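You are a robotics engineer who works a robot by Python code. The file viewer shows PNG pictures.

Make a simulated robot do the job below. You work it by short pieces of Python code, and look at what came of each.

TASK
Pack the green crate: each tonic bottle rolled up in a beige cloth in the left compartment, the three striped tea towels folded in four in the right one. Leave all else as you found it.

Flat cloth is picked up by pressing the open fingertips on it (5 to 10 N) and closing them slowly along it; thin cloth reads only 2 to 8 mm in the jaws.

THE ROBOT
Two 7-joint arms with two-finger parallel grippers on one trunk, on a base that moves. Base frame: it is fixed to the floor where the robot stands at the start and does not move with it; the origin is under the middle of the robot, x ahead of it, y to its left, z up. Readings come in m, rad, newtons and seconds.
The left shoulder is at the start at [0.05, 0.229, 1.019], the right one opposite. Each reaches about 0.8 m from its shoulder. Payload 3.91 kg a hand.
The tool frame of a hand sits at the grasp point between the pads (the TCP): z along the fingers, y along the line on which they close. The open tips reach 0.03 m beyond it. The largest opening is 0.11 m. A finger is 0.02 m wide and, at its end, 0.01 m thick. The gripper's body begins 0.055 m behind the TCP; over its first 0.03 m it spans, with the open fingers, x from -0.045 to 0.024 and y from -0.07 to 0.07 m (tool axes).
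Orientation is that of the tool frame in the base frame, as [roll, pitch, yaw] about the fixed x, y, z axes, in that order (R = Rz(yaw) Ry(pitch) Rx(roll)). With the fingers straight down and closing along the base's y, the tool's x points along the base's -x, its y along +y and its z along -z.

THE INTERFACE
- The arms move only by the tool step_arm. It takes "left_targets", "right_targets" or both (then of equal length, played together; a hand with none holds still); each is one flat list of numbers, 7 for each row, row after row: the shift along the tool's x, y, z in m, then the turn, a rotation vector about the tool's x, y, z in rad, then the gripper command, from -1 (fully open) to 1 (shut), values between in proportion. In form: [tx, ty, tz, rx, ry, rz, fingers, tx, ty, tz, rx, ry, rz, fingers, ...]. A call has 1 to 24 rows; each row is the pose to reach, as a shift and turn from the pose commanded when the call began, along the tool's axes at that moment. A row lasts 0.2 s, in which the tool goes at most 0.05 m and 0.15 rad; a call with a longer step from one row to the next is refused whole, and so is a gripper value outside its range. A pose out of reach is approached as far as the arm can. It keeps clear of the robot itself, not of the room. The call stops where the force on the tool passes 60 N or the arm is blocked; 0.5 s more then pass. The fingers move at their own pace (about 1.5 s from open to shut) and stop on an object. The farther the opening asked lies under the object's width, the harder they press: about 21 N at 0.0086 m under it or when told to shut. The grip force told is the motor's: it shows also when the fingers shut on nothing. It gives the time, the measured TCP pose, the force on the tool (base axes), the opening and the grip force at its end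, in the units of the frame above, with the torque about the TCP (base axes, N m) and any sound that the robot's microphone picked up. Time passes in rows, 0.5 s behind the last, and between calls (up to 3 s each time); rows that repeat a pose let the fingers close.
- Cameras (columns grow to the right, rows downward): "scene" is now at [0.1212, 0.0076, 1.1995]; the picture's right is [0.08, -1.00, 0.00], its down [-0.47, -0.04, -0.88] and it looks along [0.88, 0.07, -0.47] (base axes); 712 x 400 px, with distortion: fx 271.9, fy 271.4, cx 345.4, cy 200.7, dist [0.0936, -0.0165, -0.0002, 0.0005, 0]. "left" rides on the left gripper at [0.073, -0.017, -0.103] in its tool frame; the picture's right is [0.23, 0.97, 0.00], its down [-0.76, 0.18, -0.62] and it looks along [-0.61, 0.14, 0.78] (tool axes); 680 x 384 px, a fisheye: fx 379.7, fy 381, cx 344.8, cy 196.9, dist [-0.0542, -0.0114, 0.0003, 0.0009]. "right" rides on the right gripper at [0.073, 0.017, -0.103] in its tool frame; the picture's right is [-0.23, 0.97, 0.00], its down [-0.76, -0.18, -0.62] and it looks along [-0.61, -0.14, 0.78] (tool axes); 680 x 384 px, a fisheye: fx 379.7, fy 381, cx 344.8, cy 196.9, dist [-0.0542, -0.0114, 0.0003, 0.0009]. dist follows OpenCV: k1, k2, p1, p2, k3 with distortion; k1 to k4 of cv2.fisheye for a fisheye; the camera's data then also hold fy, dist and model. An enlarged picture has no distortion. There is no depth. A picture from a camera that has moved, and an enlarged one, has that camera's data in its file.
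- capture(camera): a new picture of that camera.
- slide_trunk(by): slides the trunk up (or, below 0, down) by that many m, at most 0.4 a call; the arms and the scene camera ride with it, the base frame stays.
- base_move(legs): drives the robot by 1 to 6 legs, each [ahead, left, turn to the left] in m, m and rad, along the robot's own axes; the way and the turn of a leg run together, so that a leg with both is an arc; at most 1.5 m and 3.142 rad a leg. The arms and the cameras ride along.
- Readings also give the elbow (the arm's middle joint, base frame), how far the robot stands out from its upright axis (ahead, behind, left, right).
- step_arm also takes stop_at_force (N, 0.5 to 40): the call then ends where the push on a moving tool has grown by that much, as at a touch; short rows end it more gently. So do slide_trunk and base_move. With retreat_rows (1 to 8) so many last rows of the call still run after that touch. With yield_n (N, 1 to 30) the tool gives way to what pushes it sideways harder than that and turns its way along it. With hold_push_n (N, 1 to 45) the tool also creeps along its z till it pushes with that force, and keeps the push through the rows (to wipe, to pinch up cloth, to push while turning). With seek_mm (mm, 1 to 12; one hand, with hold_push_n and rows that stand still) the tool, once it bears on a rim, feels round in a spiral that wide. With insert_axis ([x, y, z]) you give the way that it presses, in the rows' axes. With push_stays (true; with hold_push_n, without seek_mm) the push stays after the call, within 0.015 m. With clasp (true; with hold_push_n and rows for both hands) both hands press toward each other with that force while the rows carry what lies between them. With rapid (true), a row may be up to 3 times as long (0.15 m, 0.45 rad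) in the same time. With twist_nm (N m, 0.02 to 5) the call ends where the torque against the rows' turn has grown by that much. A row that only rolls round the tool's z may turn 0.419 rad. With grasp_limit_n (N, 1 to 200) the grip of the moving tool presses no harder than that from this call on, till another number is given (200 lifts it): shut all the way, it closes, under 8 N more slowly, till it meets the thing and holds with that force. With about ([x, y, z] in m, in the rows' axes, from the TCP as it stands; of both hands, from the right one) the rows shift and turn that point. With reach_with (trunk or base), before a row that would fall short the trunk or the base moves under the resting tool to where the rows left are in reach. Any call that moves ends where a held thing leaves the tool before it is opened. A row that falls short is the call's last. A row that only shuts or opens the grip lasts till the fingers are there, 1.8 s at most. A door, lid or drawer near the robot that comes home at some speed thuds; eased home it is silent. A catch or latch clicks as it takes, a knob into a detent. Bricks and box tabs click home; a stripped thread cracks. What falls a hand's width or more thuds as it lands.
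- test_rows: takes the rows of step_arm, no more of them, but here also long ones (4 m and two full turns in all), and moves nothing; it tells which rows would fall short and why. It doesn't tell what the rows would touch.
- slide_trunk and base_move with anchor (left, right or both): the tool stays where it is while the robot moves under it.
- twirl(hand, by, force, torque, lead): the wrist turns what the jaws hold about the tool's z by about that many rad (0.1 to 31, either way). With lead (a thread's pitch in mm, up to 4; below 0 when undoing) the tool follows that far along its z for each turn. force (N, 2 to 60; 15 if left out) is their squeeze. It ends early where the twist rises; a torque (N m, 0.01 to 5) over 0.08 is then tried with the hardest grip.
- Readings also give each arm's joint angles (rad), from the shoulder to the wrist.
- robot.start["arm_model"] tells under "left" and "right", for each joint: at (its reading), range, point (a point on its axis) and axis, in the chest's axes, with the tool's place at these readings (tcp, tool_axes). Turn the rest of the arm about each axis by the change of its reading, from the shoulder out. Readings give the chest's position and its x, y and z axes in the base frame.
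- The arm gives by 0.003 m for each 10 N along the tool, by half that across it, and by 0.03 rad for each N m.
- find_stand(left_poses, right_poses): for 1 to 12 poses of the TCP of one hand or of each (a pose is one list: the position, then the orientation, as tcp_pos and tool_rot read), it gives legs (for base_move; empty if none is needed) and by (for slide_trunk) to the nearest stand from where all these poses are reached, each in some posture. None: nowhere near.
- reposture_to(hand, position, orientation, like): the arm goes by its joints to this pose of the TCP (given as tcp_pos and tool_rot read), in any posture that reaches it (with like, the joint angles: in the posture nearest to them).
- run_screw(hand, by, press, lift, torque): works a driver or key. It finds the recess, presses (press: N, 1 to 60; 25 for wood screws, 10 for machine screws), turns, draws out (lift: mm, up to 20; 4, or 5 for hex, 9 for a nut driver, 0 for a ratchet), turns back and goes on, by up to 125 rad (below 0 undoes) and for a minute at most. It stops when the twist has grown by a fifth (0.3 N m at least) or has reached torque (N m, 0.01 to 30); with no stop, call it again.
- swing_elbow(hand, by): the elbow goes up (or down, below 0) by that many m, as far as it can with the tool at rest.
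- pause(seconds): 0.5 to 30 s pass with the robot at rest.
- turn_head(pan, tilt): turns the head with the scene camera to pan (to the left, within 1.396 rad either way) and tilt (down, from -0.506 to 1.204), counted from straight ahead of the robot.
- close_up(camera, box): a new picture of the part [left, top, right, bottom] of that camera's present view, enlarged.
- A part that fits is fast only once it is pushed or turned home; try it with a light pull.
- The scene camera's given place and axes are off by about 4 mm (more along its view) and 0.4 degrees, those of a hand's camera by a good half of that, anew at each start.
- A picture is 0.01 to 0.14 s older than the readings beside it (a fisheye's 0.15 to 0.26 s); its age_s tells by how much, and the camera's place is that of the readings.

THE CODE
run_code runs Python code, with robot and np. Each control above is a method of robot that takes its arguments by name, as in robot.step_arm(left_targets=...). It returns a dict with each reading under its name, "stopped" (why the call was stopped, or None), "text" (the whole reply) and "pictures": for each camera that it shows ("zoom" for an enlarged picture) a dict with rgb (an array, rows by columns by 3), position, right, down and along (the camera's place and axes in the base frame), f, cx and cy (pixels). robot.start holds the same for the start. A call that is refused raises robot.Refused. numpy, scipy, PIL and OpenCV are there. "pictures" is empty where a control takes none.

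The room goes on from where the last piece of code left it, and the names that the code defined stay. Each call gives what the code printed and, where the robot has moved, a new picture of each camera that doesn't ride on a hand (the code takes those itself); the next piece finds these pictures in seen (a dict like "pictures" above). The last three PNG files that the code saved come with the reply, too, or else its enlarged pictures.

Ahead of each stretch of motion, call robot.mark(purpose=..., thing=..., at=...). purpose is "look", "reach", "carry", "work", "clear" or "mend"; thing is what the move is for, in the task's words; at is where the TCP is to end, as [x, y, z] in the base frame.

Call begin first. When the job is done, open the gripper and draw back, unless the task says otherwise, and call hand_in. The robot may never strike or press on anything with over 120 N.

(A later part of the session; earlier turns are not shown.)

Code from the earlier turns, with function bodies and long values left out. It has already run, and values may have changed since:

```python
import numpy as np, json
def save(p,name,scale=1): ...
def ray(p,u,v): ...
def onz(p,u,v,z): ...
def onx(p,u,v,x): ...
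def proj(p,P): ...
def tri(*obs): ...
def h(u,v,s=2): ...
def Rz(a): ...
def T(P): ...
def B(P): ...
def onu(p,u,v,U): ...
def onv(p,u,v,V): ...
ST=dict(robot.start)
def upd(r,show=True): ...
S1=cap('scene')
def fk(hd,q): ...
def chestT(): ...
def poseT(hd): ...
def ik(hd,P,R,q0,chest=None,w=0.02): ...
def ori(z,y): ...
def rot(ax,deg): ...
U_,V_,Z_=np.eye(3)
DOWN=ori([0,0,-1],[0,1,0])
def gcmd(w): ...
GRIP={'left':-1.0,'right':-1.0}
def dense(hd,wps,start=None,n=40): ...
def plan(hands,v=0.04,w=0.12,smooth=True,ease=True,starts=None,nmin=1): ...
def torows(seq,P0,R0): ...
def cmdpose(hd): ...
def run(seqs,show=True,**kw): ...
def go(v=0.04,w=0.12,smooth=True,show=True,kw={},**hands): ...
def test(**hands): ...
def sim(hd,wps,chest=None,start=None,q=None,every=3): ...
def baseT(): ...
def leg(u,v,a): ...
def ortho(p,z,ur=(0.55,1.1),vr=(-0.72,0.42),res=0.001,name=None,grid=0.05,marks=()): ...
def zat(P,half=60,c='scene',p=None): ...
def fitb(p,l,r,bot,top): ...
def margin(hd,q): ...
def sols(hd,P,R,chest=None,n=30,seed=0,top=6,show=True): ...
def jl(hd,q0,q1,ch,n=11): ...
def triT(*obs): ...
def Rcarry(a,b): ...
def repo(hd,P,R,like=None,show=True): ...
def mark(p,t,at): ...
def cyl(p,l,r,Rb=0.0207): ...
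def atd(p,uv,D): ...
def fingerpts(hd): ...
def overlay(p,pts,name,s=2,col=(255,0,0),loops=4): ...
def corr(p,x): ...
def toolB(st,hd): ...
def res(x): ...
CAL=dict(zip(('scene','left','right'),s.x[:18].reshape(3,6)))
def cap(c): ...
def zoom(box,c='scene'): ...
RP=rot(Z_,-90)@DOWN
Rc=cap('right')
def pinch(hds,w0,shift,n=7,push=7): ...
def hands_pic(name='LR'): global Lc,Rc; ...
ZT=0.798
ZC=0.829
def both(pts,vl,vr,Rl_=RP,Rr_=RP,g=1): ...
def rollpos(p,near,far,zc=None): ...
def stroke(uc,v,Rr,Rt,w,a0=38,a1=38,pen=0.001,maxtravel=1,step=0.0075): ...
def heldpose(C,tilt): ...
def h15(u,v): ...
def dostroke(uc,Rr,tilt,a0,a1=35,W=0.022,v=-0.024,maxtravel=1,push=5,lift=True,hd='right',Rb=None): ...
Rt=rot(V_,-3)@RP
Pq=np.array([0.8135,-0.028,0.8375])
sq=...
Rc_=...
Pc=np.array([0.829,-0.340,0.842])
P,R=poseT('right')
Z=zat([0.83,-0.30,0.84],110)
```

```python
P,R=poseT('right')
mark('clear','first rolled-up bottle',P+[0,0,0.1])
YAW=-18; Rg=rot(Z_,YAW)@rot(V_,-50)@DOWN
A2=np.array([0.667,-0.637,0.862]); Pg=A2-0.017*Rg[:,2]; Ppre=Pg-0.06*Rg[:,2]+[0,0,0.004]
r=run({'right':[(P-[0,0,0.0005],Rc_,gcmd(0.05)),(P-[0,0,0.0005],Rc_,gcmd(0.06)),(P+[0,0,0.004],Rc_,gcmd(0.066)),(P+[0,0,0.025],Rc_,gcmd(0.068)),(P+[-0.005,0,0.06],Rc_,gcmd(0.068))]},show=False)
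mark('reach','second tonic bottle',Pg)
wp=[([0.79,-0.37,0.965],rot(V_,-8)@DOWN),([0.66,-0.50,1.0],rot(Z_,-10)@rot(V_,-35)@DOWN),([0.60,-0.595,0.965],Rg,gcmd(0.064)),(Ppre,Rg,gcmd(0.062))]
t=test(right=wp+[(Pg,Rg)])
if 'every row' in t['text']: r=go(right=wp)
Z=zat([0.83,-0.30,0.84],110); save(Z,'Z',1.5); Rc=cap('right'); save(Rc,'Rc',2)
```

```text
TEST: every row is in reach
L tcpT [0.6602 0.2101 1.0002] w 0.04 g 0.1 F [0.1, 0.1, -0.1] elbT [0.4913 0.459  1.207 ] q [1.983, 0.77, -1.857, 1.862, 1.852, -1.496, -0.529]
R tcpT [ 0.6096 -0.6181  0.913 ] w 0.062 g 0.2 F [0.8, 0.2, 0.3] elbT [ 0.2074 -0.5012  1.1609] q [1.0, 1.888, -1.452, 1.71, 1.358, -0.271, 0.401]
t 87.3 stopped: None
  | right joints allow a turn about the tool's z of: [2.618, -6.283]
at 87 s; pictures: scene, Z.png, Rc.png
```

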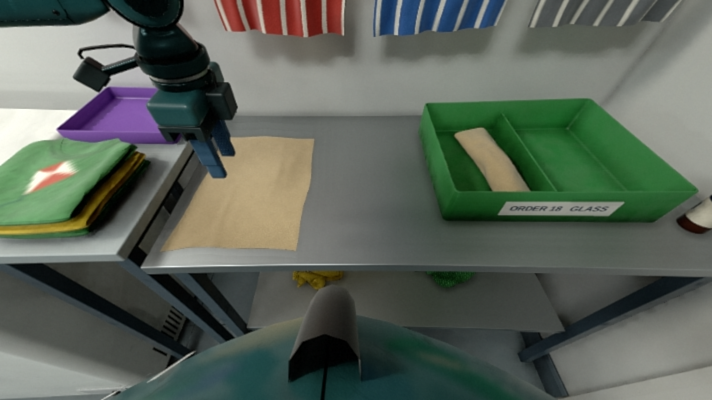

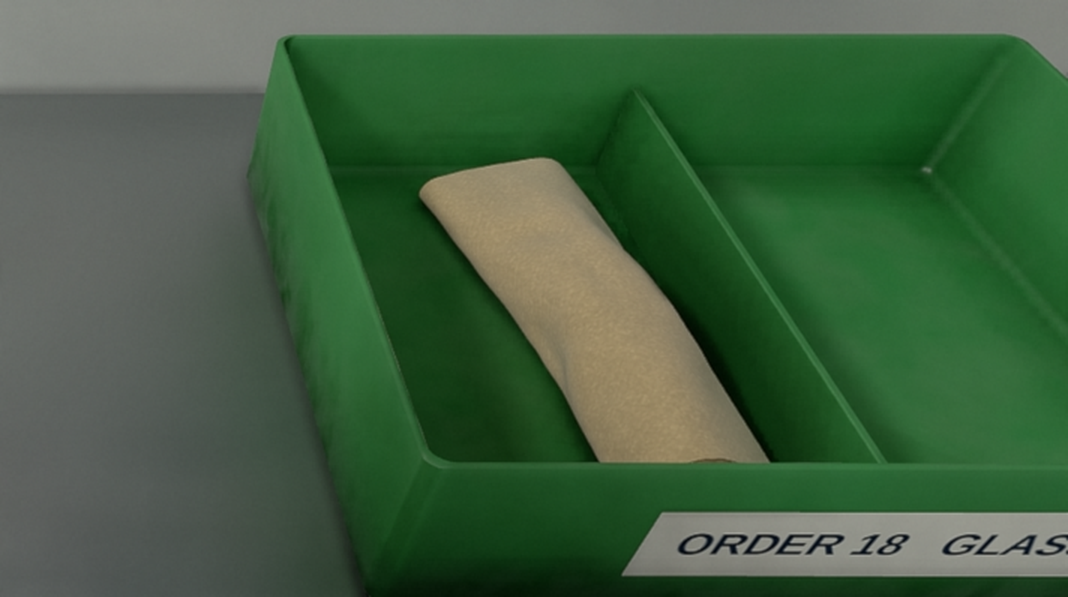

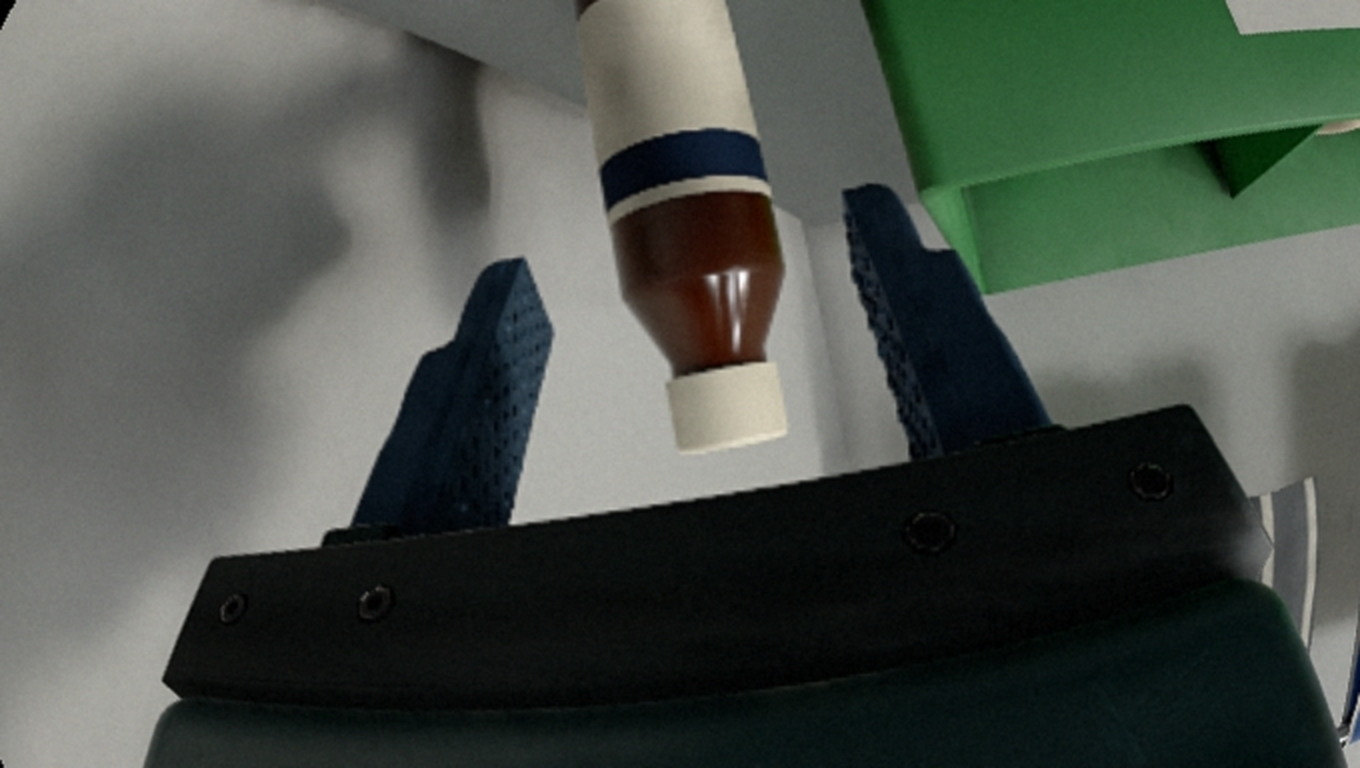

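```python
print(cyl(Rc,(587,100),(747,90),0.0212),cyl(Rc,(610,215),(771,190),0.0212))
print('crate corner',onu(Rc,*h(918,190),0.680),onu(Rc,*h(865,10),0.68),'cap top',onu(Rc,*h(735,447),0.654))
print('table right edge',[T(onz(Rc,*h(*uv),0.795)) for uv in [(330,8),(480,65),(790,212)]], 'corner',onu(Rc,*h(805,225),1.075))
```

```text
(array([ 0.6669, -0.6394]), array([ 0.4957, -0.5647,  0.9263]), np.float64(-0.4108905327957574)) (array([ 0.6711, -0.6401]), array([ 0.4957, -0.5647,  0.9263]), np.float64(-0.4057412120323989))
crate corner [ 0.68   -0.5828  0.8791] [ 0.68   -0.5832  0.826 ] cap top [ 0.654  -0.6326  0.9326]
table right edge [array([ 0.609, -0.71 ,  0.795]), array([ 0.6757, -0.7087,  0.795 ]), array([ 0.9826, -0.7023,  0.795 ])] corner [ 1.075  -0.7183  0.7838]
at 87 s; pictures: none, as the robot has not moved
```

```python
A2=np.array([0.668,-0.6392,0.857]); Pg=A2-0.017*Rg[:,2]
mark('reach','second tonic bottle',Pg)
sq=plan({'right':[(Pg,Rg,gcmd(0.060))]},v=0.02)['right']+[(Pg,Rg,gcmd(0.028))]
r=run({'right':sq})
Lc=cap('left'); ZLc=zoom([0,0,300,230],'left'); save(ZLc,'ZLc',1.3)
print('wheel',[T(onz(Lc,203,48,z)) for z in (0.05,0.1,0.15)],'knee',[T(onz(Lc,198,105,z)) for z in (0.2,0.3,0.4)])
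cS1=corr(S1,CAL['scene'])
print('appliance',[T(onz(cS1,*h(*uv),0.02)) for uv in [(272,683),(130,714),(0,738),(330,525)]],'legs',[T(onz(cS1,*h(*uv),0)) for uv in [(328,635),(440,617),(478,612),(955,550)]])
print('shelf',[onu(cS1,*h(*uv),0.64) for uv in [(441,529),(995,468)]])
Rc=cap('right'); save(Rc,'Rc',1)
```

```text
L tcpT [0.6602 0.21   1.0001] w 0.04 g 0.1 F [0.0, 0.1, -0.1] elbT [0.4913 0.459  1.207 ] q [1.983, 0.77, -1.857, 1.862, 1.852, -1.496, -0.529]
R tcpT [ 0.6562 -0.6352  0.8678] w 0.0427 g 20.6 F [0.7, 0.1, 0.3] elbT [ 0.2614 -0.5113  1.1272] q [0.97, 1.679, -1.464, 1.482, 1.37, -0.229, 0.37]
t 89.4 stopped: None
  | right joints allow a turn about the tool's z of: [2.618, -3.316]
wheel [array([ 0.2955, -0.0828,  0.05  ]), array([ 0.3121, -0.0654,  0.1   ]), array([ 0.3286, -0.048 ,  0.15  ])] knee [array([ 0.3417, -0.1985,  0.2   ]), array([ 0.3751, -0.1452,  0.3   ]), array([ 0.4086, -0.0918,  0.4   ])]
appliance [array([0.5216, 0.7051, 0.02  ]), array([0.5119, 0.9217, 0.02  ]), array([0.5102, 1.1086, 0.02  ]), array([0.8442, 0.7019, 0.02  ])] legs [array([0.6021, 0.6451, 0.    ]), array([0.6015, 0.4363, 0.    ]), array([0.5993, 0.3616, 0.    ]), array([ 0.5931, -0.6838,  0.    ])]
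shelf [array([0.64  , 0.352 , 0.2785]), array([ 0.64  , -0.6917,  0.2555])]
at 89 s; pictures: scene, ZLc.png, Rc.png
```

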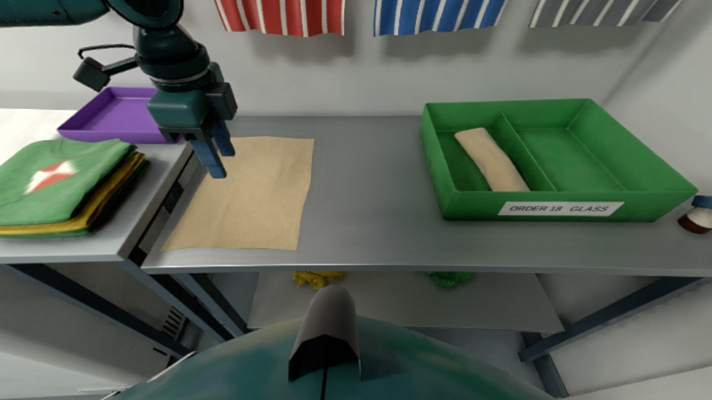

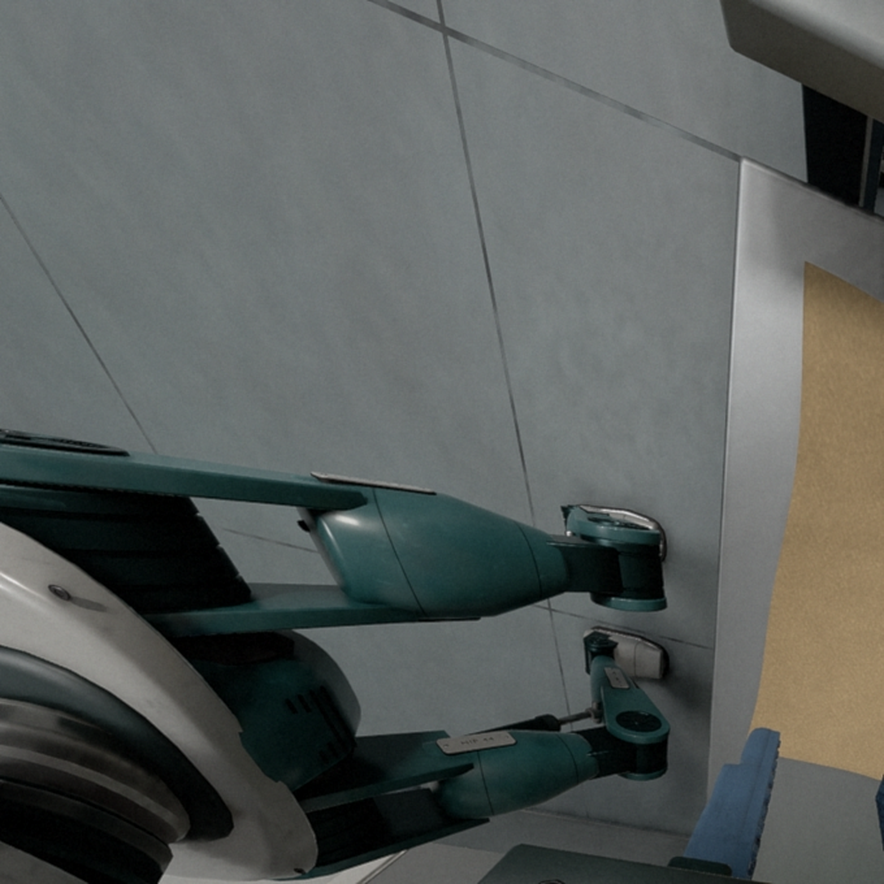

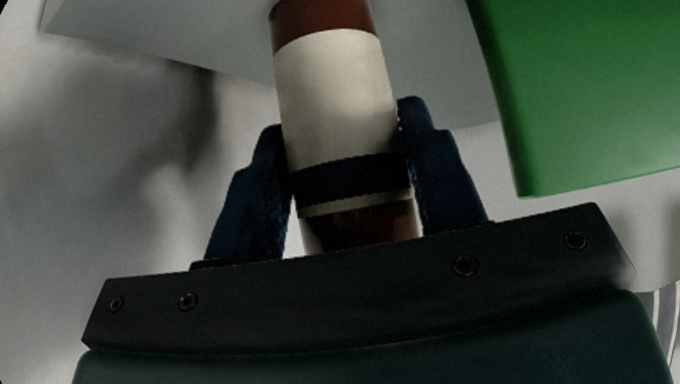

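```python
Rl=Rcarry(1,1); Al=np.array([0.752,0.246,ZT+0.0225]); Pl=Al-0.017*Rl[:,2]
u0,v0,a0=baseT(); dB=np.array([0.30-u0,0.22-v0,0])
mark('carry','second tonic bottle',Pl)
wc=[(Pg+[-0.012,0.002,0.06],Rcarry(0.0,0.03)),([0.635,-0.55,1.0],Rcarry(0.05,0.2)),([0.65,-0.27,1.01],Rcarry(0.5,0.6)),(Pl-dB+[0,-0.02,0.085],Rl)]
t=test(right=wc)
ch=(np.array([0.30,0.22,1.12]),np.eye(3))
for n,hd,P,R,q in [('pullR','right',[0.58,0.14,0.835],RP,[1.04,0.7,-1.2,1.9,1.2,-1.7,2.69]),('pullL','left',[0.58,0.34,0.835],RP,ST['left_joint angles']),('endR','right',[0.95,0.25,0.87],rot(V_,-12)@RP,[1.2,0.1,-1.1,1,1,-1.6,2.3]),('crate','right',[0.829,-0.26,0.845],DOWN,[1.25,0.6,-1.1,.75,1.25,-1.55,0.1])]:
    q,e,er,pts=ik(hd,P,R,np.array(q),ch); print(n,q.round(2),round(e,4),round(er,3),pts[3].round(2))
```

```text
TEST: every row is in reach
pullR [ 0.66  0.5  -1.07  2.28  0.92 -1.98  2.97] 0.0065 0.047 [ 0.53 -0.14  0.9 ]
pullL [ 1.59  0.66 -1.99  2.35  1.29 -1.27  0.16] 0.0 0.0 [0.61 0.62 1.12]
endR [ 1.42 -0.37 -1.13  0.14  0.96 -1.29  2.08] 0.0052 0.023 [0.63 0.12 1.09]
crate [ 1.13  0.96 -1.08  1.05  1.3  -1.55  0.04] 0.0 0.0 [ 0.53 -0.25  1.05]
at 89 s; pictures: scene
```

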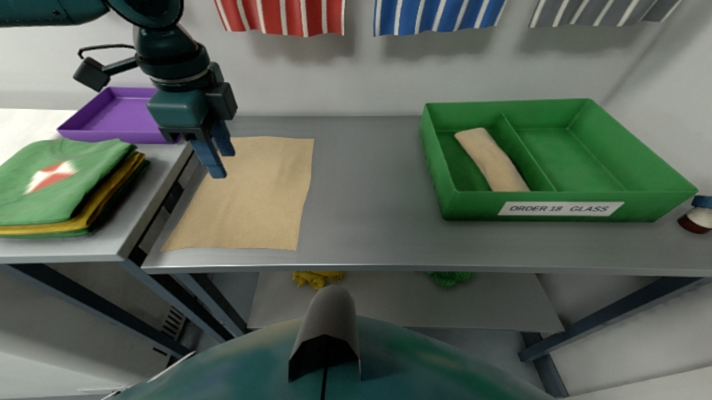

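```python
for b in [(0.28,0.26,1.12),(0.28,0.28,1.12),(0.28,0.28,1.16),(0.26,0.28,1.12)]:
    ch=(np.array(b),np.eye(3)); print(b)
    for n,hd,P,R,q in [('pinchR','right',[0.64,0.145,0.83],RP,[1.04,0.7,-1.2,1.9,1.2,-1.7,2.69]),('pullR','right',[0.58,0.145,0.835],RP,[1.04,0.7,-1.2,1.9,1.2,-1.7,2.69]),('pullL','left',[0.58,0.34,0.835],RP,ST['left_joint angles']),('flapL','left',[0.74,0.34,0.835],RP,ST['left_joint angles']),('endR','right',[0.91,0.25,0.84],rot(V_,-12)@RP,[1.2,0.1,-1.1,1,1,-1.6,2.3]),('crate','right',[0.829,-0.26,0.845],DOWN,[1.25,0.6,-1.1,.75,1.25,-1.55,0.1])]:
        q,e,er,pts=ik(hd,P,R,np.array(q),ch); print('  ',n,q.round(2),round(e,4),round(er,3),pts[3].round(2))
```

```text
(0.28, 0.26, 1.12)
   pinchR [ 0.98  0.64 -1.26  2.07  1.13 -1.73  2.89] 0.0 0.0 [ 0.55 -0.14  0.98]
   pullR [ 0.74  0.62 -1.09  2.28  1.01 -1.92  2.97] 0.0 0.0 [ 0.52 -0.13  0.93]
   pullL [ 1.6   0.51 -1.96  2.22  1.36 -1.26  0.17] 0.0 0.0 [0.61 0.62 1.12]
   flapL [ 1.64  0.41 -1.96  1.63  1.61 -1.2  -0.36] 0.0 0.0 [0.62 0.59 1.13]
   endR [ 1.26 -0.09 -1.16  0.65  0.91 -1.41  2.25] 0.0 0.0 [0.63 0.08 1.03]
   crate [ 1.21  0.85 -1.09  0.73  1.26 -1.53 -0.17] 0.0 0.0 [ 0.54 -0.19  1.05]
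(0.28, 0.28, 1.12)
   pinchR [ 0.97  0.71 -1.25  2.1   1.14 -1.72  2.86] 0.0 0.0 [ 0.54 -0.14  0.99]
   pullR [ 0.81  0.72 -1.16  2.31  1.07 -1.83  2.97] 0.0 0.0 [ 0.51 -0.14  0.96]
   pullL [ 1.6   0.43 -1.95  2.18  1.37 -1.26  0.21] 0.0 0.0 [0.62 0.62 1.12]
   flapL [ 1.63  0.35 -1.95  1.6   1.62 -1.21 -0.34] 0.0 0.0 [0.63 0.6  1.13]
   endR [ 1.24 -0.02 -1.15  0.74  0.91 -1.43  2.26] 0.0 0.0 [0.63 0.08 1.03]
   crate [ 1.24  0.82 -1.09  0.61  1.26 -1.52 -0.26] 0.0 0.0 [ 0.54 -0.16  1.06]
(0.28, 0.28, 1.16)
   pinchR [ 0.91  0.7  -1.29  2.04  1.05 -1.64  2.82] 0.0 0.0 [ 0.53 -0.13  1.01]
   pullR [ 0.84  0.75 -1.32  2.25  1.   -1.67  2.97] 0.0 0.0 [ 0.51 -0.15  1.  ]
   pullL [ 1.49  0.42 -1.98  2.13  1.26 -1.24  0.2 ] 0.0 0.0 [0.62 0.62 1.13]
   flapL [ 1.55  0.33 -1.98  1.55  1.56 -1.15 -0.34] 0.0 0.0 [0.63 0.59 1.15]
   endR [ 1.2  -0.05 -1.17  0.64  0.89 -1.34  2.23] 0.0 0.0 [0.62 0.09 1.05]
   crate [ 1.2   0.77 -1.09  0.5   1.26 -1.43 -0.31] 0.0 0.0 [ 0.55 -0.15  1.08]
(0.26, 0.28, 1.12)
   pinchR [ 0.99  0.69 -1.24  2.02  1.15 -1.71  2.81] 0.0 0.0 [ 0.52 -0.13  0.99]
   pullR [ 0.94  0.74 -1.25  2.24  1.13 -1.74  2.96] 0.0 0.0 [ 0.51 -0.14  0.98]
   pullL [ 1.61  0.44 -1.95  2.12  1.41 -1.24  0.14] 0.0 0.0 [0.6  0.62 1.12]
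   flapL [ 1.62  0.32 -1.95  1.51  1.65 -1.21 -0.41] 0.0 0.0 [0.61 0.59 1.13]
   endR [ 1.3  -0.12 -1.14  0.48  0.93 -1.36  2.14] 0.0001 0.0 [0.61 0.11 1.05]
   crate [ 1.35  0.64 -1.12  0.23  1.22 -1.47 -0.43] 0.0002 0.001 [ 0.57 -0.12  1.07]
at 89 s; pictures: none, as the robot has not moved
```

```python
dB=np.array([0.28-u0,0.27-v0,0])
mark('carry','second tonic bottle',Pl)
wc=[(Pg+[-0.012,0.002,0.06],Rcarry(0.0,0.03)),([0.635,-0.55,1.0],Rcarry(0.05,0.2)),([0.65,-0.28,1.01],Rcarry(0.5,0.6)),(Pl-dB+[0,-0.01,0.075],Rl)]
r=go(right=wc)
if not r['stopped'] and ST['right_width']>0.04:
    r=upd(robot.base_move(legs=[leg(0.28,0.27,0.0)])); print(baseT())
S5=cap('scene'); _=ortho(S5,ZT,name='O',vr=(-0.3,0.5)); hands_pic()
```

```text
L tcpT [0.6603 0.21   1.0001] w 0.04 g 0.1 F [0.2, 0.0, -0.1] elbT [0.4923 0.459  1.208 ] q [1.981, 0.77, -1.859, 1.864, 1.848, -1.492, -0.529]
R tcpT [ 0.6936 -0.0119  0.9092] w 0.0427 g 21.1 F [0.2, -1.0, -1.5] elbT [ 0.5096 -0.3679  1.009 ] q [1.107, 0.627, -1.148, 1.707, 1.623, -1.171, 2.491]
t 93.9 stopped: None
  | right joints allow a turn about the tool's z of: [0.524, -5.411]
L tcpT [0.7156 0.4485 1.0003] w 0.04 g 0.1 F [0.1, 0.0, 0.1] elbT [0.5463 0.6966 1.2078] q [1.981, 0.77, -1.859, 1.864, 1.85, -1.492, -0.529]
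R tcpT [0.7502 0.2264 0.909 ] w 0.0427 g 20.7 F [0.2, -0.6, -1.7] elbT [ 0.5679 -0.1296  1.0091] q [1.108, 0.625, -1.148, 1.702, 1.625, -1.176, 2.487]
t 96.6 stopped: None
(np.float64(0.27811243001664054), np.float64(0.2658680053527299), -0.0030000000000000027)
at 97 s; pictures: scene, O.png, LR.png
```

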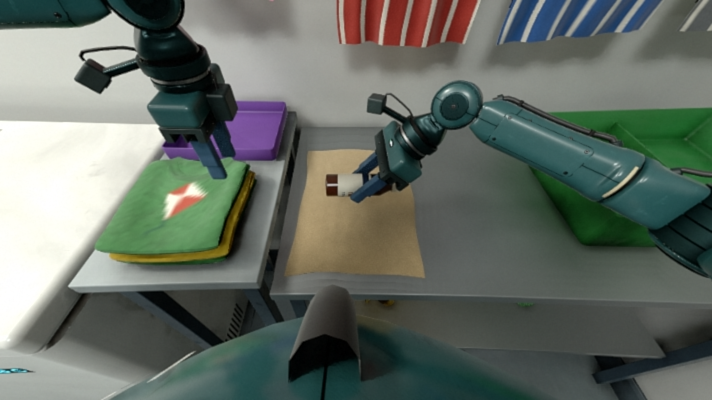

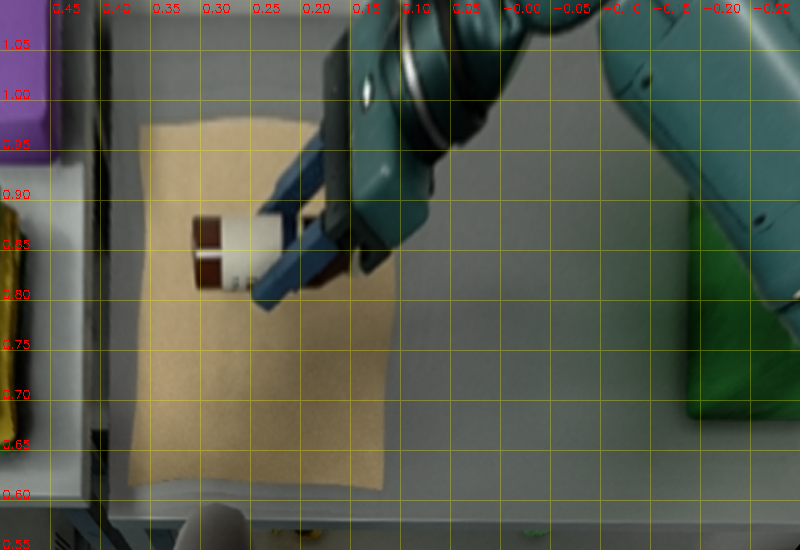

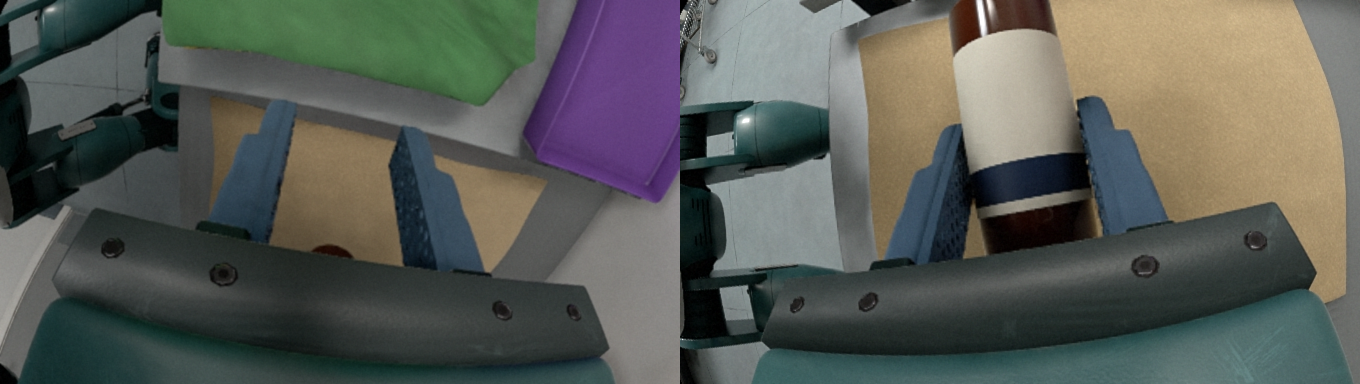

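```python
Al=np.array([0.755,0.243,ZT+0.0225]); Pl=Al-0.017*Rl[:,2]
mark('carry','second tonic bottle',Pl)
r=go(v=0.025,show=False,right=[(Pl+[0,0,0.008],Rl)])
r=go(v=0.004,right=[(Pl-[0,0,0.008],Rl)],kw=dict(stop_at_force=2.5))
P,R=poseT('right')
if r['stopped'] and P[2]<0.84:
    mark('clear','second tonic bottle',P+[0,-0.03,0.06])
    d=np.array([0,0,0.001])
    r=run({'right':[(P-d,Rl,GRIP['right']),(P-d,Rl,gcmd(0.048)),(P-d,Rl,gcmd(0.056)),(P-d,Rl,gcmd(0.064))]},show=False)
    W0=0.03
    PR=np.array([0.613+0.005+W0/2,0.146,ZC]); PLf=np.array([0.617+0.005+W0/2,0.336,ZC])
    hands=dict(right=[(P+[0,-0.025,0.055],Rl,gcmd(0.064)),([0.68,0.165,0.90],rot(U_,10)@RP,gcmd(0.04)),(PR+[0,0,0.014],RP,gcmd(W0))],
           left=[([0.69,0.41,0.975],RP,gcmd(0.04)),([0.65,0.35,0.91],RP,gcmd(0.035)),(PLf+[0,0,0.014],RP,gcmd(W0))])
    t=test(**hands)
    mark('reach','near corners of the second beige cloth',PR)
    if 'every row' in t['text']: r=go(**hands)
Z=zat([0.68,0.24,0.81],120); save(Z,'Z',1.5); hands_pic()
```

```text
L tcpT [0.7159 0.4489 1.0004] w 0.04 g 0.0 F [-0.1, 0.1, -0.1] elbT [0.5462 0.6975 1.2081] q [1.981, 0.77, -1.859, 1.864, 1.85, -1.492, -0.529]
R tcpT [0.7551 0.2316 0.8295] w 0.0427 g 21.2 F [0.2, -0.3, -2.0] elbT [ 0.5575 -0.1169  0.9751] q [0.979, 0.581, -1.194, 1.597, 1.545, -1.066, 2.372]
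t 99.5 stopped: stopped in row 5 (right hand): the force on the tool changed by as much as was asked; the commanded pose now lies on the row's line, as far along as the tool got
  | right joints allow a turn about the tool's z of: [0.524, -5.236] / stopped in row 5 (right hand): the force on the tool changed by as much as was asked; the commanded pose now lies on the row's line, as far along as the tool got
TEST: every row is in reach
L tcpT [0.6366 0.336  0.8432] w 0.031 g 0.2 F [0.2, 0.2, 0.0] elbT [0.6146 0.6119 1.1499] q [1.716, 0.442, -2.012, 2.025, 1.527, -1.173, -0.012]
R tcpT [0.6318 0.1457 0.8424] w 0.0293 g 0.1 F [0.2, -0.3, 0.4] elbT [ 0.5625 -0.1469  1.0251] q [1.185, 0.7, -1.447, 2.126, 1.25, -1.614, 2.978]
t 103.2 stopped: None
  | left joints allow a turn about the tool's z of: [2.967, -2.967] / right joints allow a turn about the tool's z of: [0.0, -5.934]
at 103 s; pictures: scene, Z.png, LR.png
```

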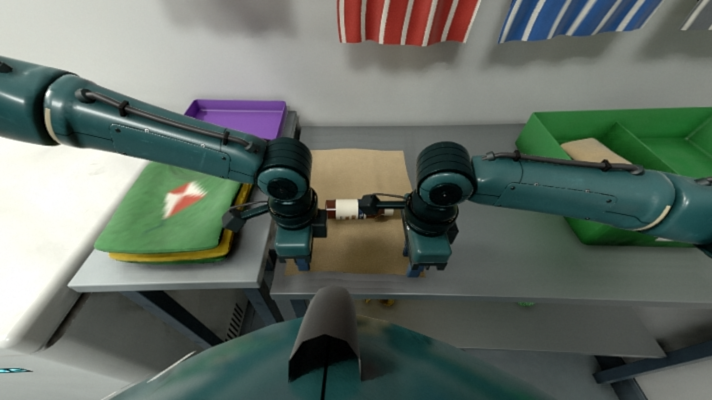

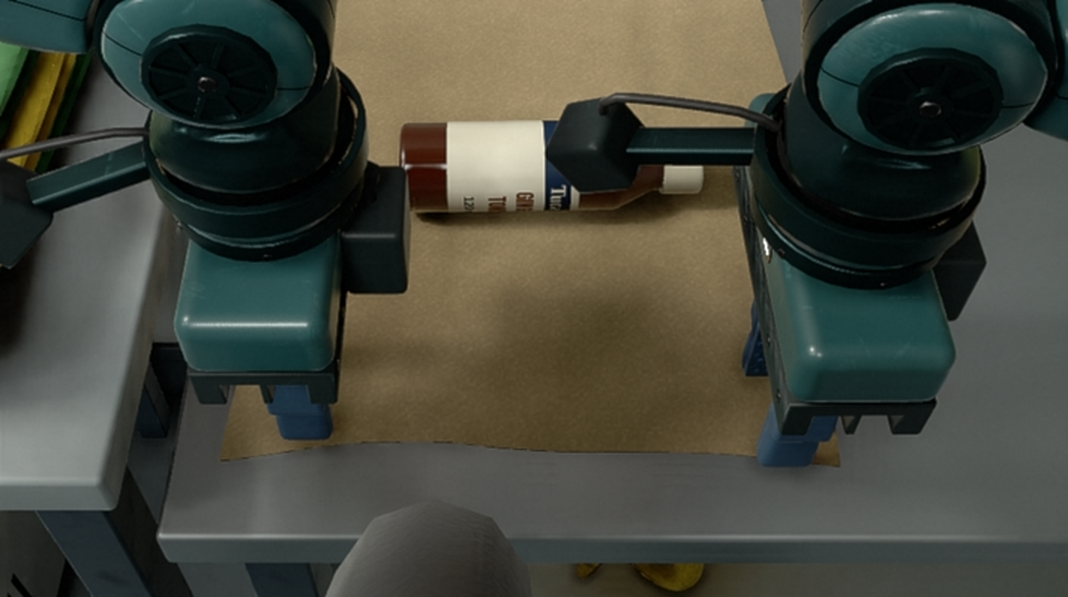

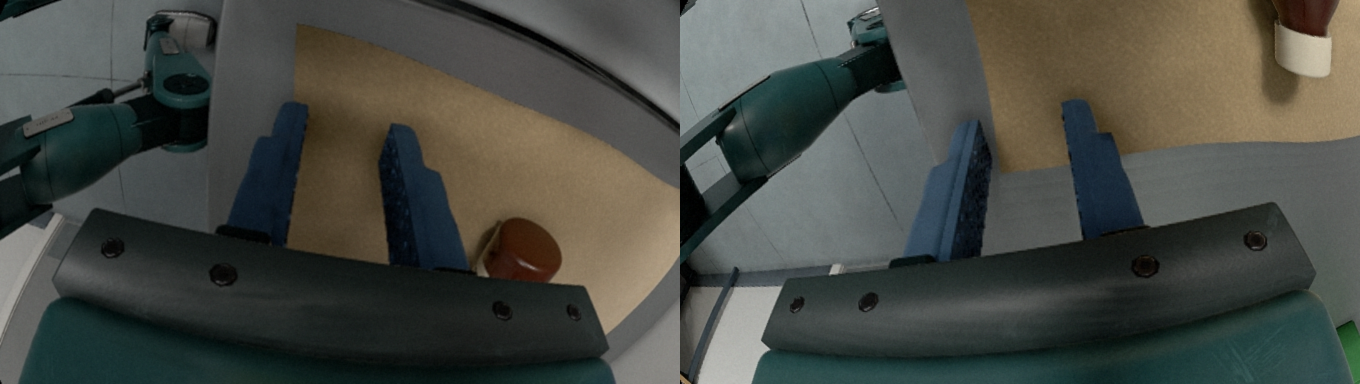

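```python
eL=T(onz(Lc,294,97,0.798)); eR=T(onz(Rc,309,125,0.796)); print(eL,eR,T(onz(Lc,297,25,0.798)),T(onz(Rc,317,173,0.796)))
Pl0,_=poseT('left');Pr0,_=poseT('right')
pl=np.array([eL[0]+0.006+W0/2,0.336,0.834]); pr=np.array([eR[0]+0.006+W0/2,0.146,0.832]); print(pl,pr)
g=gcmd(W0)
mark('reach','near corners of the second beige cloth',pr)
r=run({'left':[((Pl0+pl)/2,RP,g)]+[(pl,RP,g)]*4,'right':[((Pr0+pr)/2,RP,g)]+[(pr,RP,g)]*4},hold_push_n=7)
def pinch(hds,w0,shift,n=3,push=7):
    sq={}
    for hd in hds:
        P,R=poseT(hd); ws=list(np.linspace(w0,0.013,n+1)[1:])+[0,0]
        sq[hd]=[(P+np.array(shift[hd])*(w0-max(w,0.004))/2,R,gcmd(w)) for w in ws]
    return run(sq,hold_push_n=push)
if min(ST['left_wrist_force'][2],ST['right_wrist_force'][2])>4:
    r=pinch(['left','right'],W0,dict(left=U_,right=U_))
Z=zat([0.68,0.24,0.81],120); save(Z,'Z',1.5); hands_pic()
```

```text
[0.6135 0.3416 0.798 ] [0.6145 0.1429 0.796 ] [0.6092 0.373  0.798 ] [0.6111 0.1172 0.796 ]
[0.6345 0.336  0.834 ] [0.6355 0.146  0.832 ]
L tcpT [0.635  0.3358 0.8294] w 0.0308 g 0.1 F [0.4, 1.4, 8.1] elbT [0.6162 0.6098 1.142 ] q [1.686, 0.433, -2.03, 2.018, 1.484, -1.155, 0.003]
R tcpT [0.636  0.1468 0.8286] w 0.0293 g 0.1 F [-0.7, -1.3, 8.2] elbT [ 0.5618 -0.1447  1.0189] q [1.161, 0.691, -1.461, 2.094, 1.216, -1.592, 2.958]
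t 104.4 stopped: None
  | left joints allow a turn about the tool's z of: [2.967, -2.967] / right joints allow a turn about the tool's z of: [0.0, -5.934]
L tcpT [0.6479 0.3351 0.8292] w 0.002 g 20.8 F [-0.6, 0.4, 6.9] elbT [0.6163 0.6096 1.14  ] q [1.681, 0.433, -2.021, 1.97, 1.504, -1.155, -0.045]
R tcpT [0.6486 0.147  0.8287] w 0.0046 g 3.2 F [-0.7, -1.0, 7.0] elbT [ 0.5644 -0.1413  1.02  ] q [1.168, 0.677, -1.452, 2.042, 1.232, -1.59, 2.918]
t 105.8 stopped: None
  | left joints allow a turn about the tool's z of: [2.967, -2.967] / right joints allow a turn about the tool's z of: [0.349, -5.934]
at 106 s; pictures: scene, Z.png, LR.png
```

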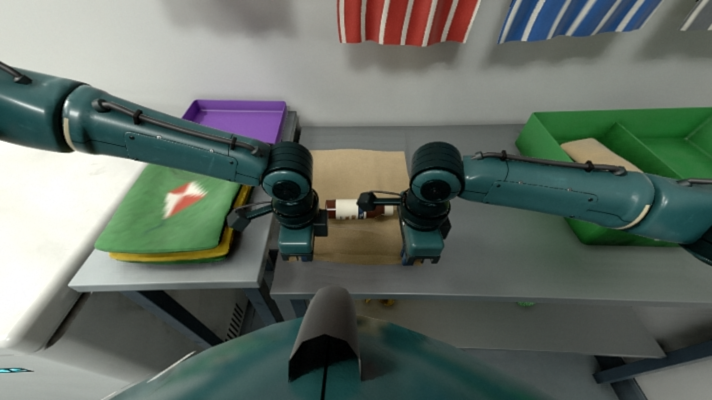

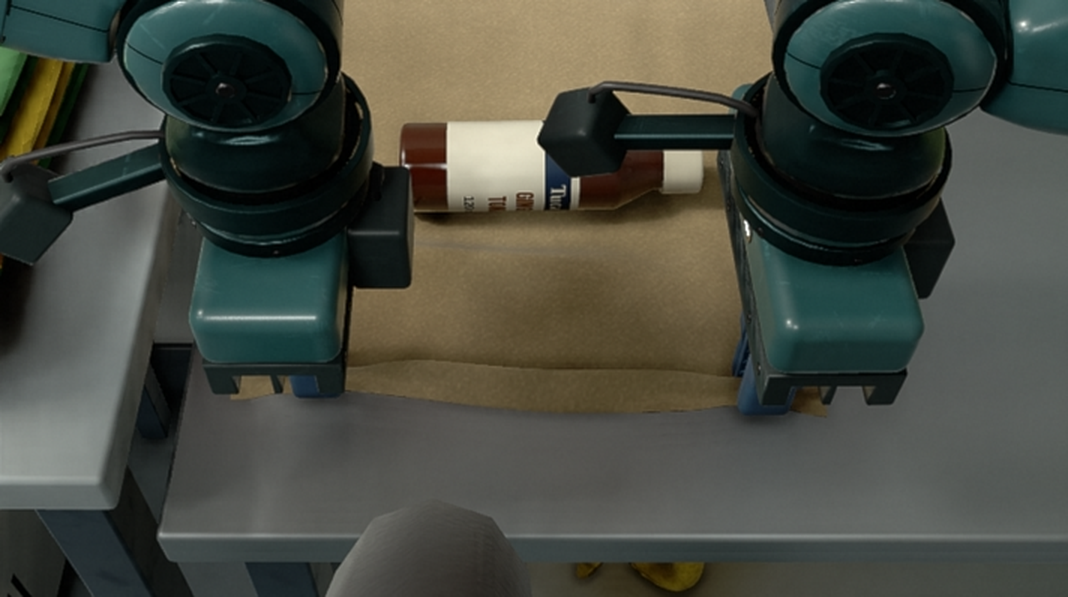

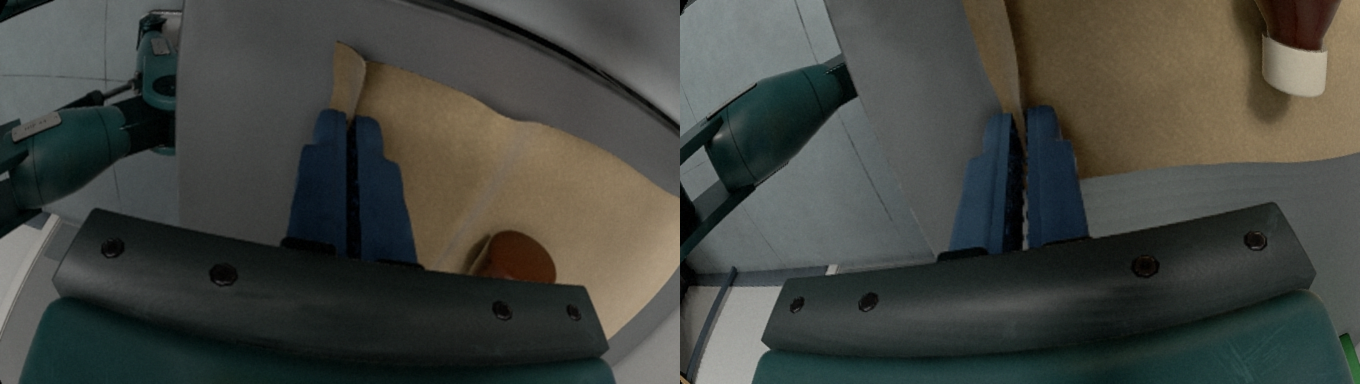

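```python
mark('work','second beige cloth',[0.578,0.147,ZC+0.003])
Rr_=rot(Z_,10)@RP
hands=dict(left=[([0.644,0.335,ZC+0.003],RP,1),([0.575,0.335,ZC+0.003],RP,1)],right=[([0.645,0.147,ZC+0.003],RP,1),([0.576,0.147,ZC+0.003],Rr_,1)])
t=test(**hands)
if 'every row' in t['text']: r=go(v=0.007,**hands)
Z=zat([0.68,0.24,0.81],130); save(Z,'Z',2); hands_pic()
```

```text
TEST: every row is in reach
L tcpT [0.5756 0.3353 0.8298] w 0.002 g 20.7 F [0.6, 0.1, 2.6] elbT [0.618  0.6063 1.1419] q [1.677, 0.422, -2.049, 2.206, 1.384, -1.169, 0.227]
R tcpT [0.5765 0.1466 0.8298] w 0.002 g 20.5 F [0.3, 0.1, 0.4] elbT [ 0.5504 -0.1533  1.014 ] q [1.117, 0.728, -1.501, 2.295, 1.157, -1.613, 2.943]
t 108.5 stopped: None
  | left joints allow a turn about the tool's z of: [3.142, -2.793] / right joints allow a turn about the tool's z of: [0.175, -6.109]
at 109 s; pictures: scene, Z.png, LR.png
```

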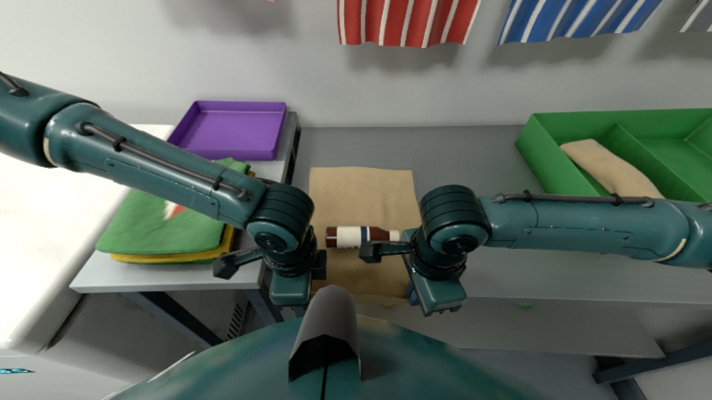

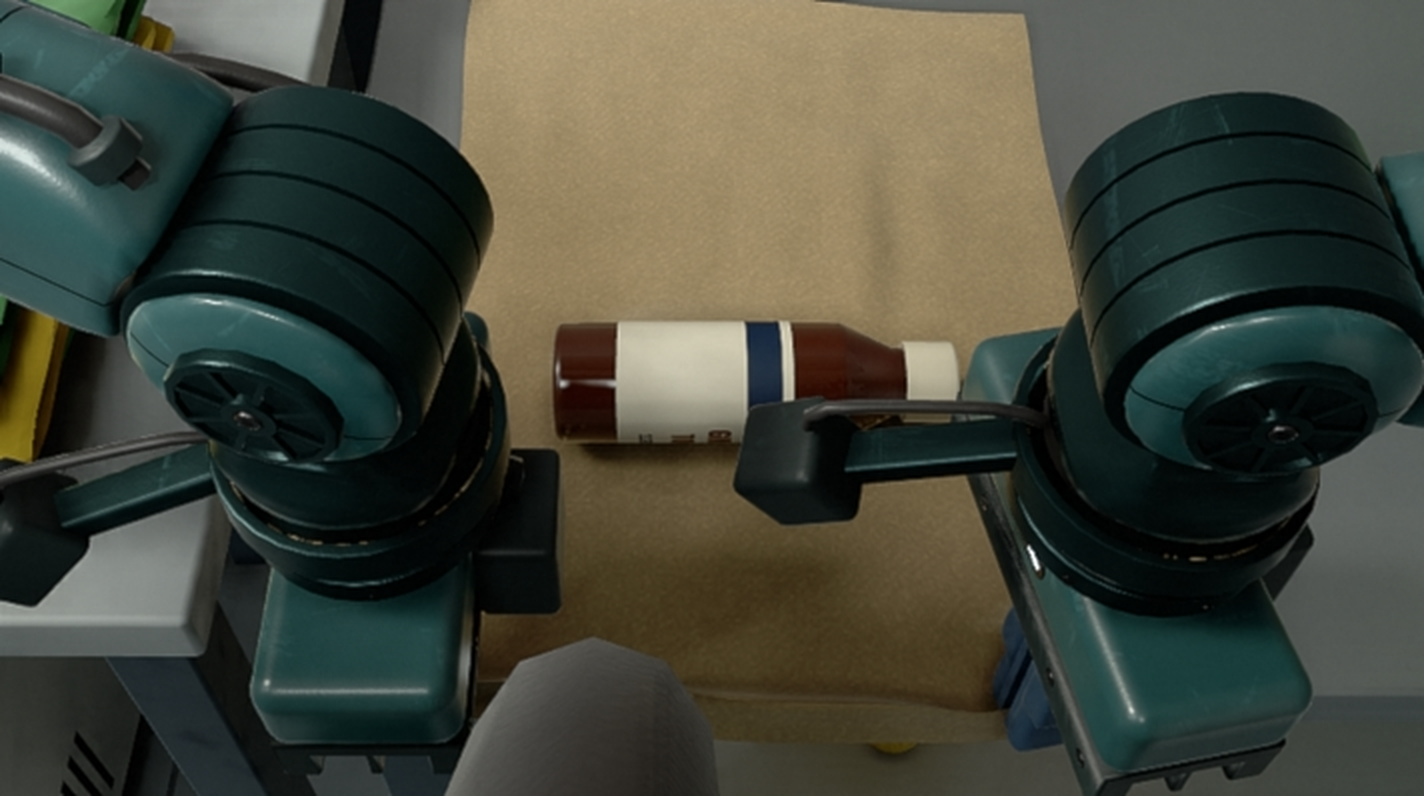

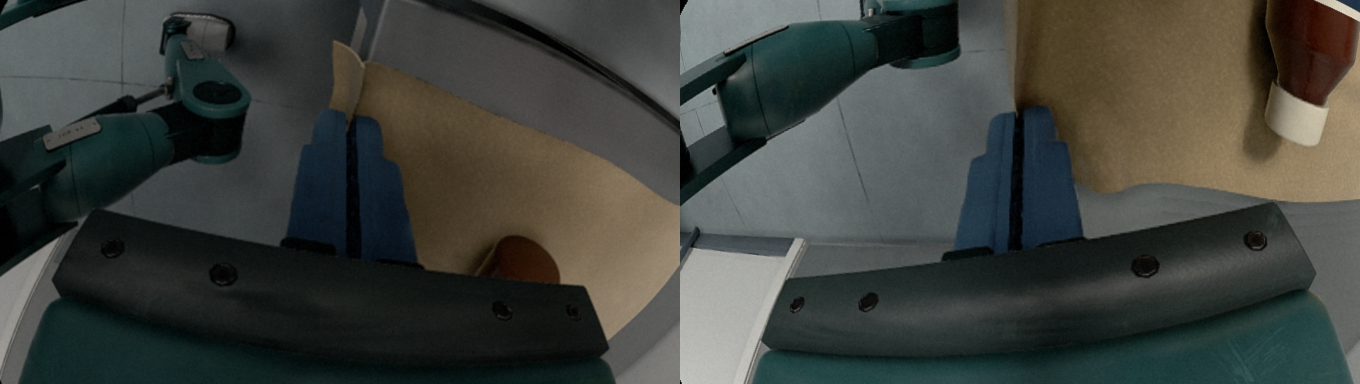

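```python
rp=rollpos(Z,(690,443),(690,321)); print(rp, 'far edge',T(onz(cap('scene'),360,167,ZT)))
ub=rp['u']+0.003; L=ub-0.578-0.003; Rr=0.0225; print(ub,L)
pts=[]
for ph in np.radians([8,30,60,90,120,150]):
    t_=np.array([ub-Rr*np.sin(ph),Rr-Rr*np.cos(ph)])+(L-Rr*ph)*np.array([-np.cos(ph),np.sin(ph)]); pts.append(t_)
pts+=[np.array([ub+0.040,0.048]),np.array([ub+0.047,0.026])]
print(np.array(pts))
hands=both(pts,0.335,0.147); hands['right'][0]=(hands['right'][0][0],Rr_,1); hands['right'][1]=(hands['right'][1][0],rot(Z_,6)@RP,1)
mark('work','second beige cloth',hands['right'][-1][0])
r=go(v=0.016,**hands)
Z=zat([0.72,0.24,0.83],110); save(Z,'Z',2); hands_pic()
```

```text
{'u': np.float64(0.683054888134326), 'R': np.float64(0.021325002892194318)} far edge [0.9096 0.2225 0.798 ]
0.686054888134326 0.10505488813432606
[[0.582  0.0144]
 [0.594  0.0497]
 [0.6258 0.0818]
 [0.6636 0.0922]
 [0.6955 0.0839]
 [0.7148 0.0651]
 [0.7261 0.048 ]
 [0.7331 0.026 ]]
L tcpT [0.7318 0.3351 0.8547] w 0.002 g 20.9 F [0.0, 0.1, 0.1] elbT [0.6214 0.5959 1.145 ] q [1.682, 0.389, -1.951, 1.667, 1.641, -1.227, -0.326]
R tcpT [0.7333 0.1465 0.8536] w 0.002 g 21.2 F [0.0, -0.3, 0.2] elbT [ 0.5833 -0.1124  1.02  ] q [1.178, 0.564, -1.302, 1.728, 1.258, -1.674, 2.672]
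t 112.6 stopped: None
  | left joints allow a turn about the tool's z of: [2.618, -3.316] / right joints allow a turn about the tool's z of: [0.349, -5.585]
at 113 s; pictures: scene, Z.png, LR.png
```

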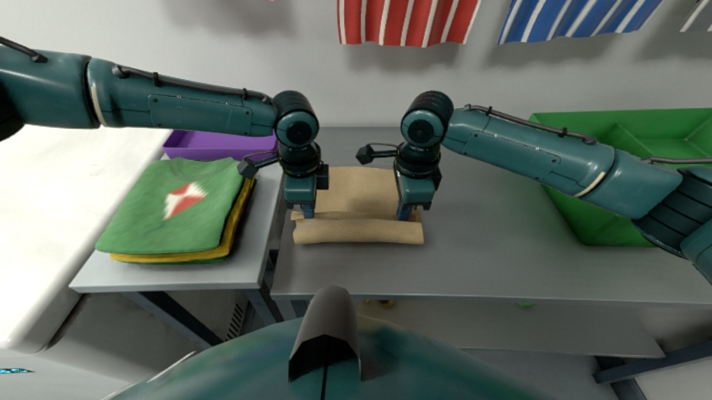

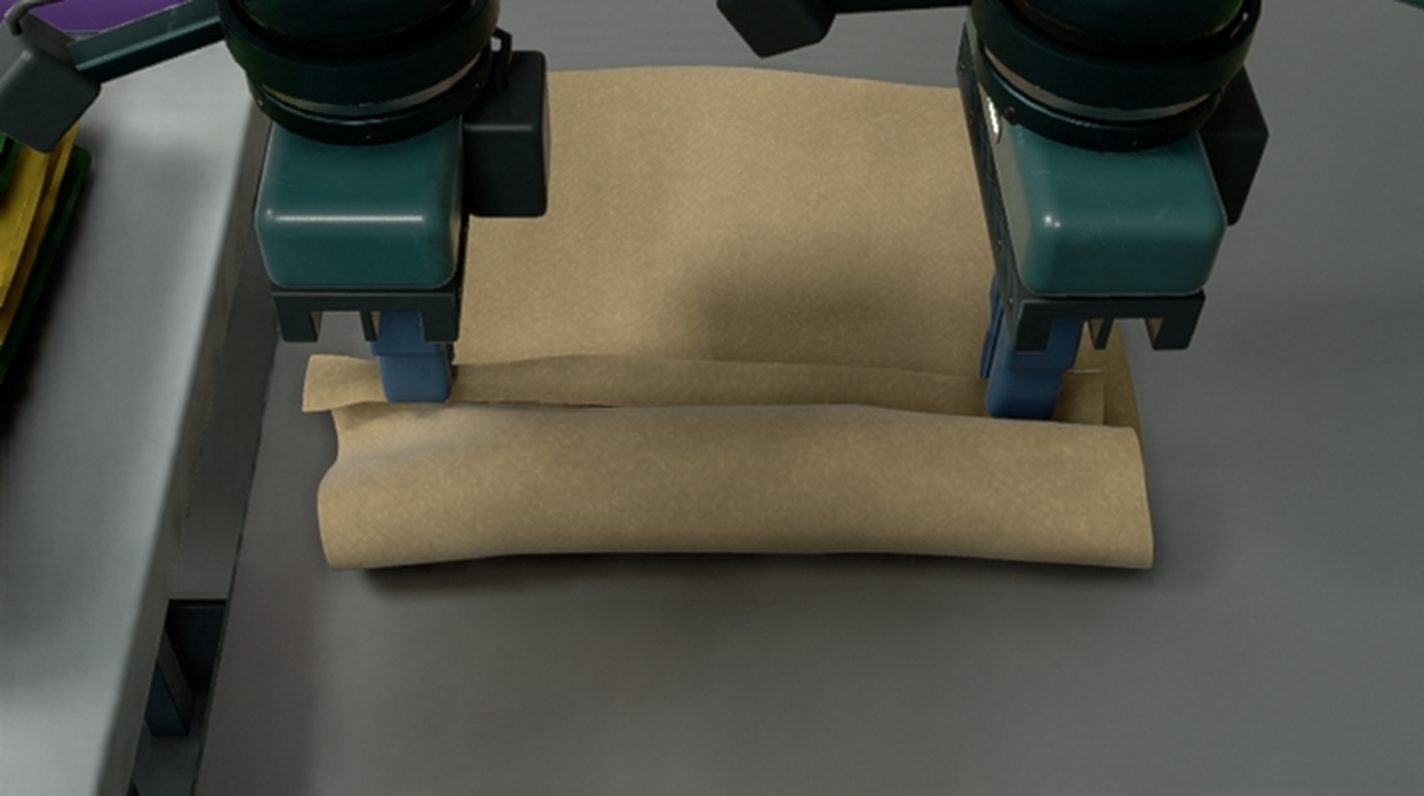

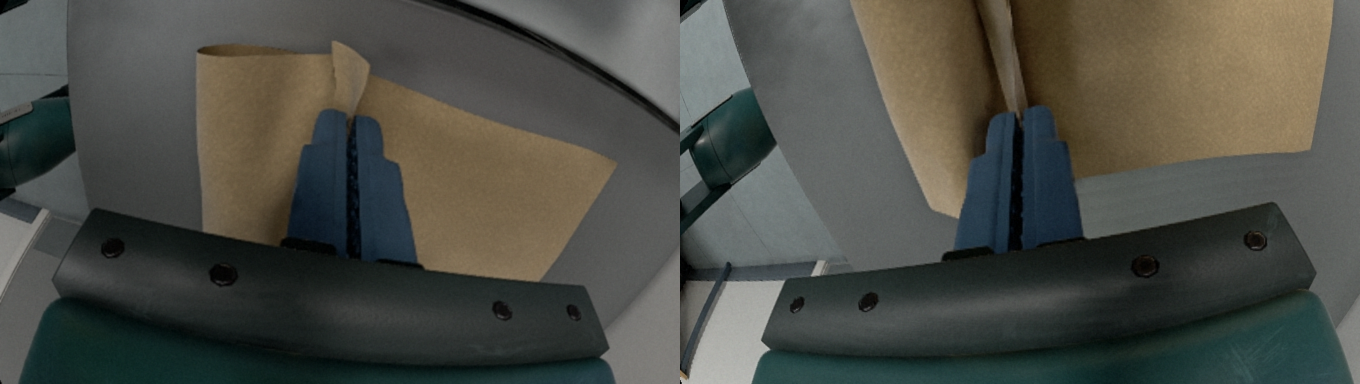

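```python
print(rollpos(Z,(700,553),(700,406)))
sq=plan(both([(0.734,0.006)],0.335,0.147),v=0.01)
for hd in sq:
    P,R,_=sq[hd][-1]
    sq[hd]+=[(P+[0.005,0,0.0],R,gcmd(0.014)),(P+[0.012,0,0.0],R,gcmd(0.026)),(P+[0.022,0,0.0],R,gcmd(0.03)),(P+[0.034,0,0.001],R,gcmd(0.03)),(P+[0.044,0,0.012],R,gcmd(0.03)),(P+[0.044,0,0.035],R,gcmd(0.03)),(P+[0.034,0,0.058],R,gcmd(0.028))]
r=run(sq)
Z=zat([0.72,0.24,0.83],110); save(Z,'Z',2); hands_pic()
```

```text
{'u': np.float64(0.6978673930489016), 'R': np.float64(0.02236523102233625)}
L tcpT [0.7687 0.3354 0.8932] w 0.0275 g 0.0 F [0.1, 0.1, 0.0] elbT [0.6222 0.5867 1.157 ] q [1.716, 0.36, -1.89, 1.517, 1.728, -1.316, -0.457]
R tcpT [0.7676 0.1468 0.8928] w 0.0275 g 0.0 F [-0.2, -0.2, -0.1] elbT [ 0.5983 -0.0992  1.043 ] q [1.269, 0.517, -1.269, 1.602, 1.314, -1.719, 2.604]
t 115.0 stopped: None
  | left joints allow a turn about the tool's z of: [2.443, -3.491] / right joints allow a turn about the tool's z of: [0.349, -5.585]
at 115 s; pictures: scene, Z.png, LR.png
```

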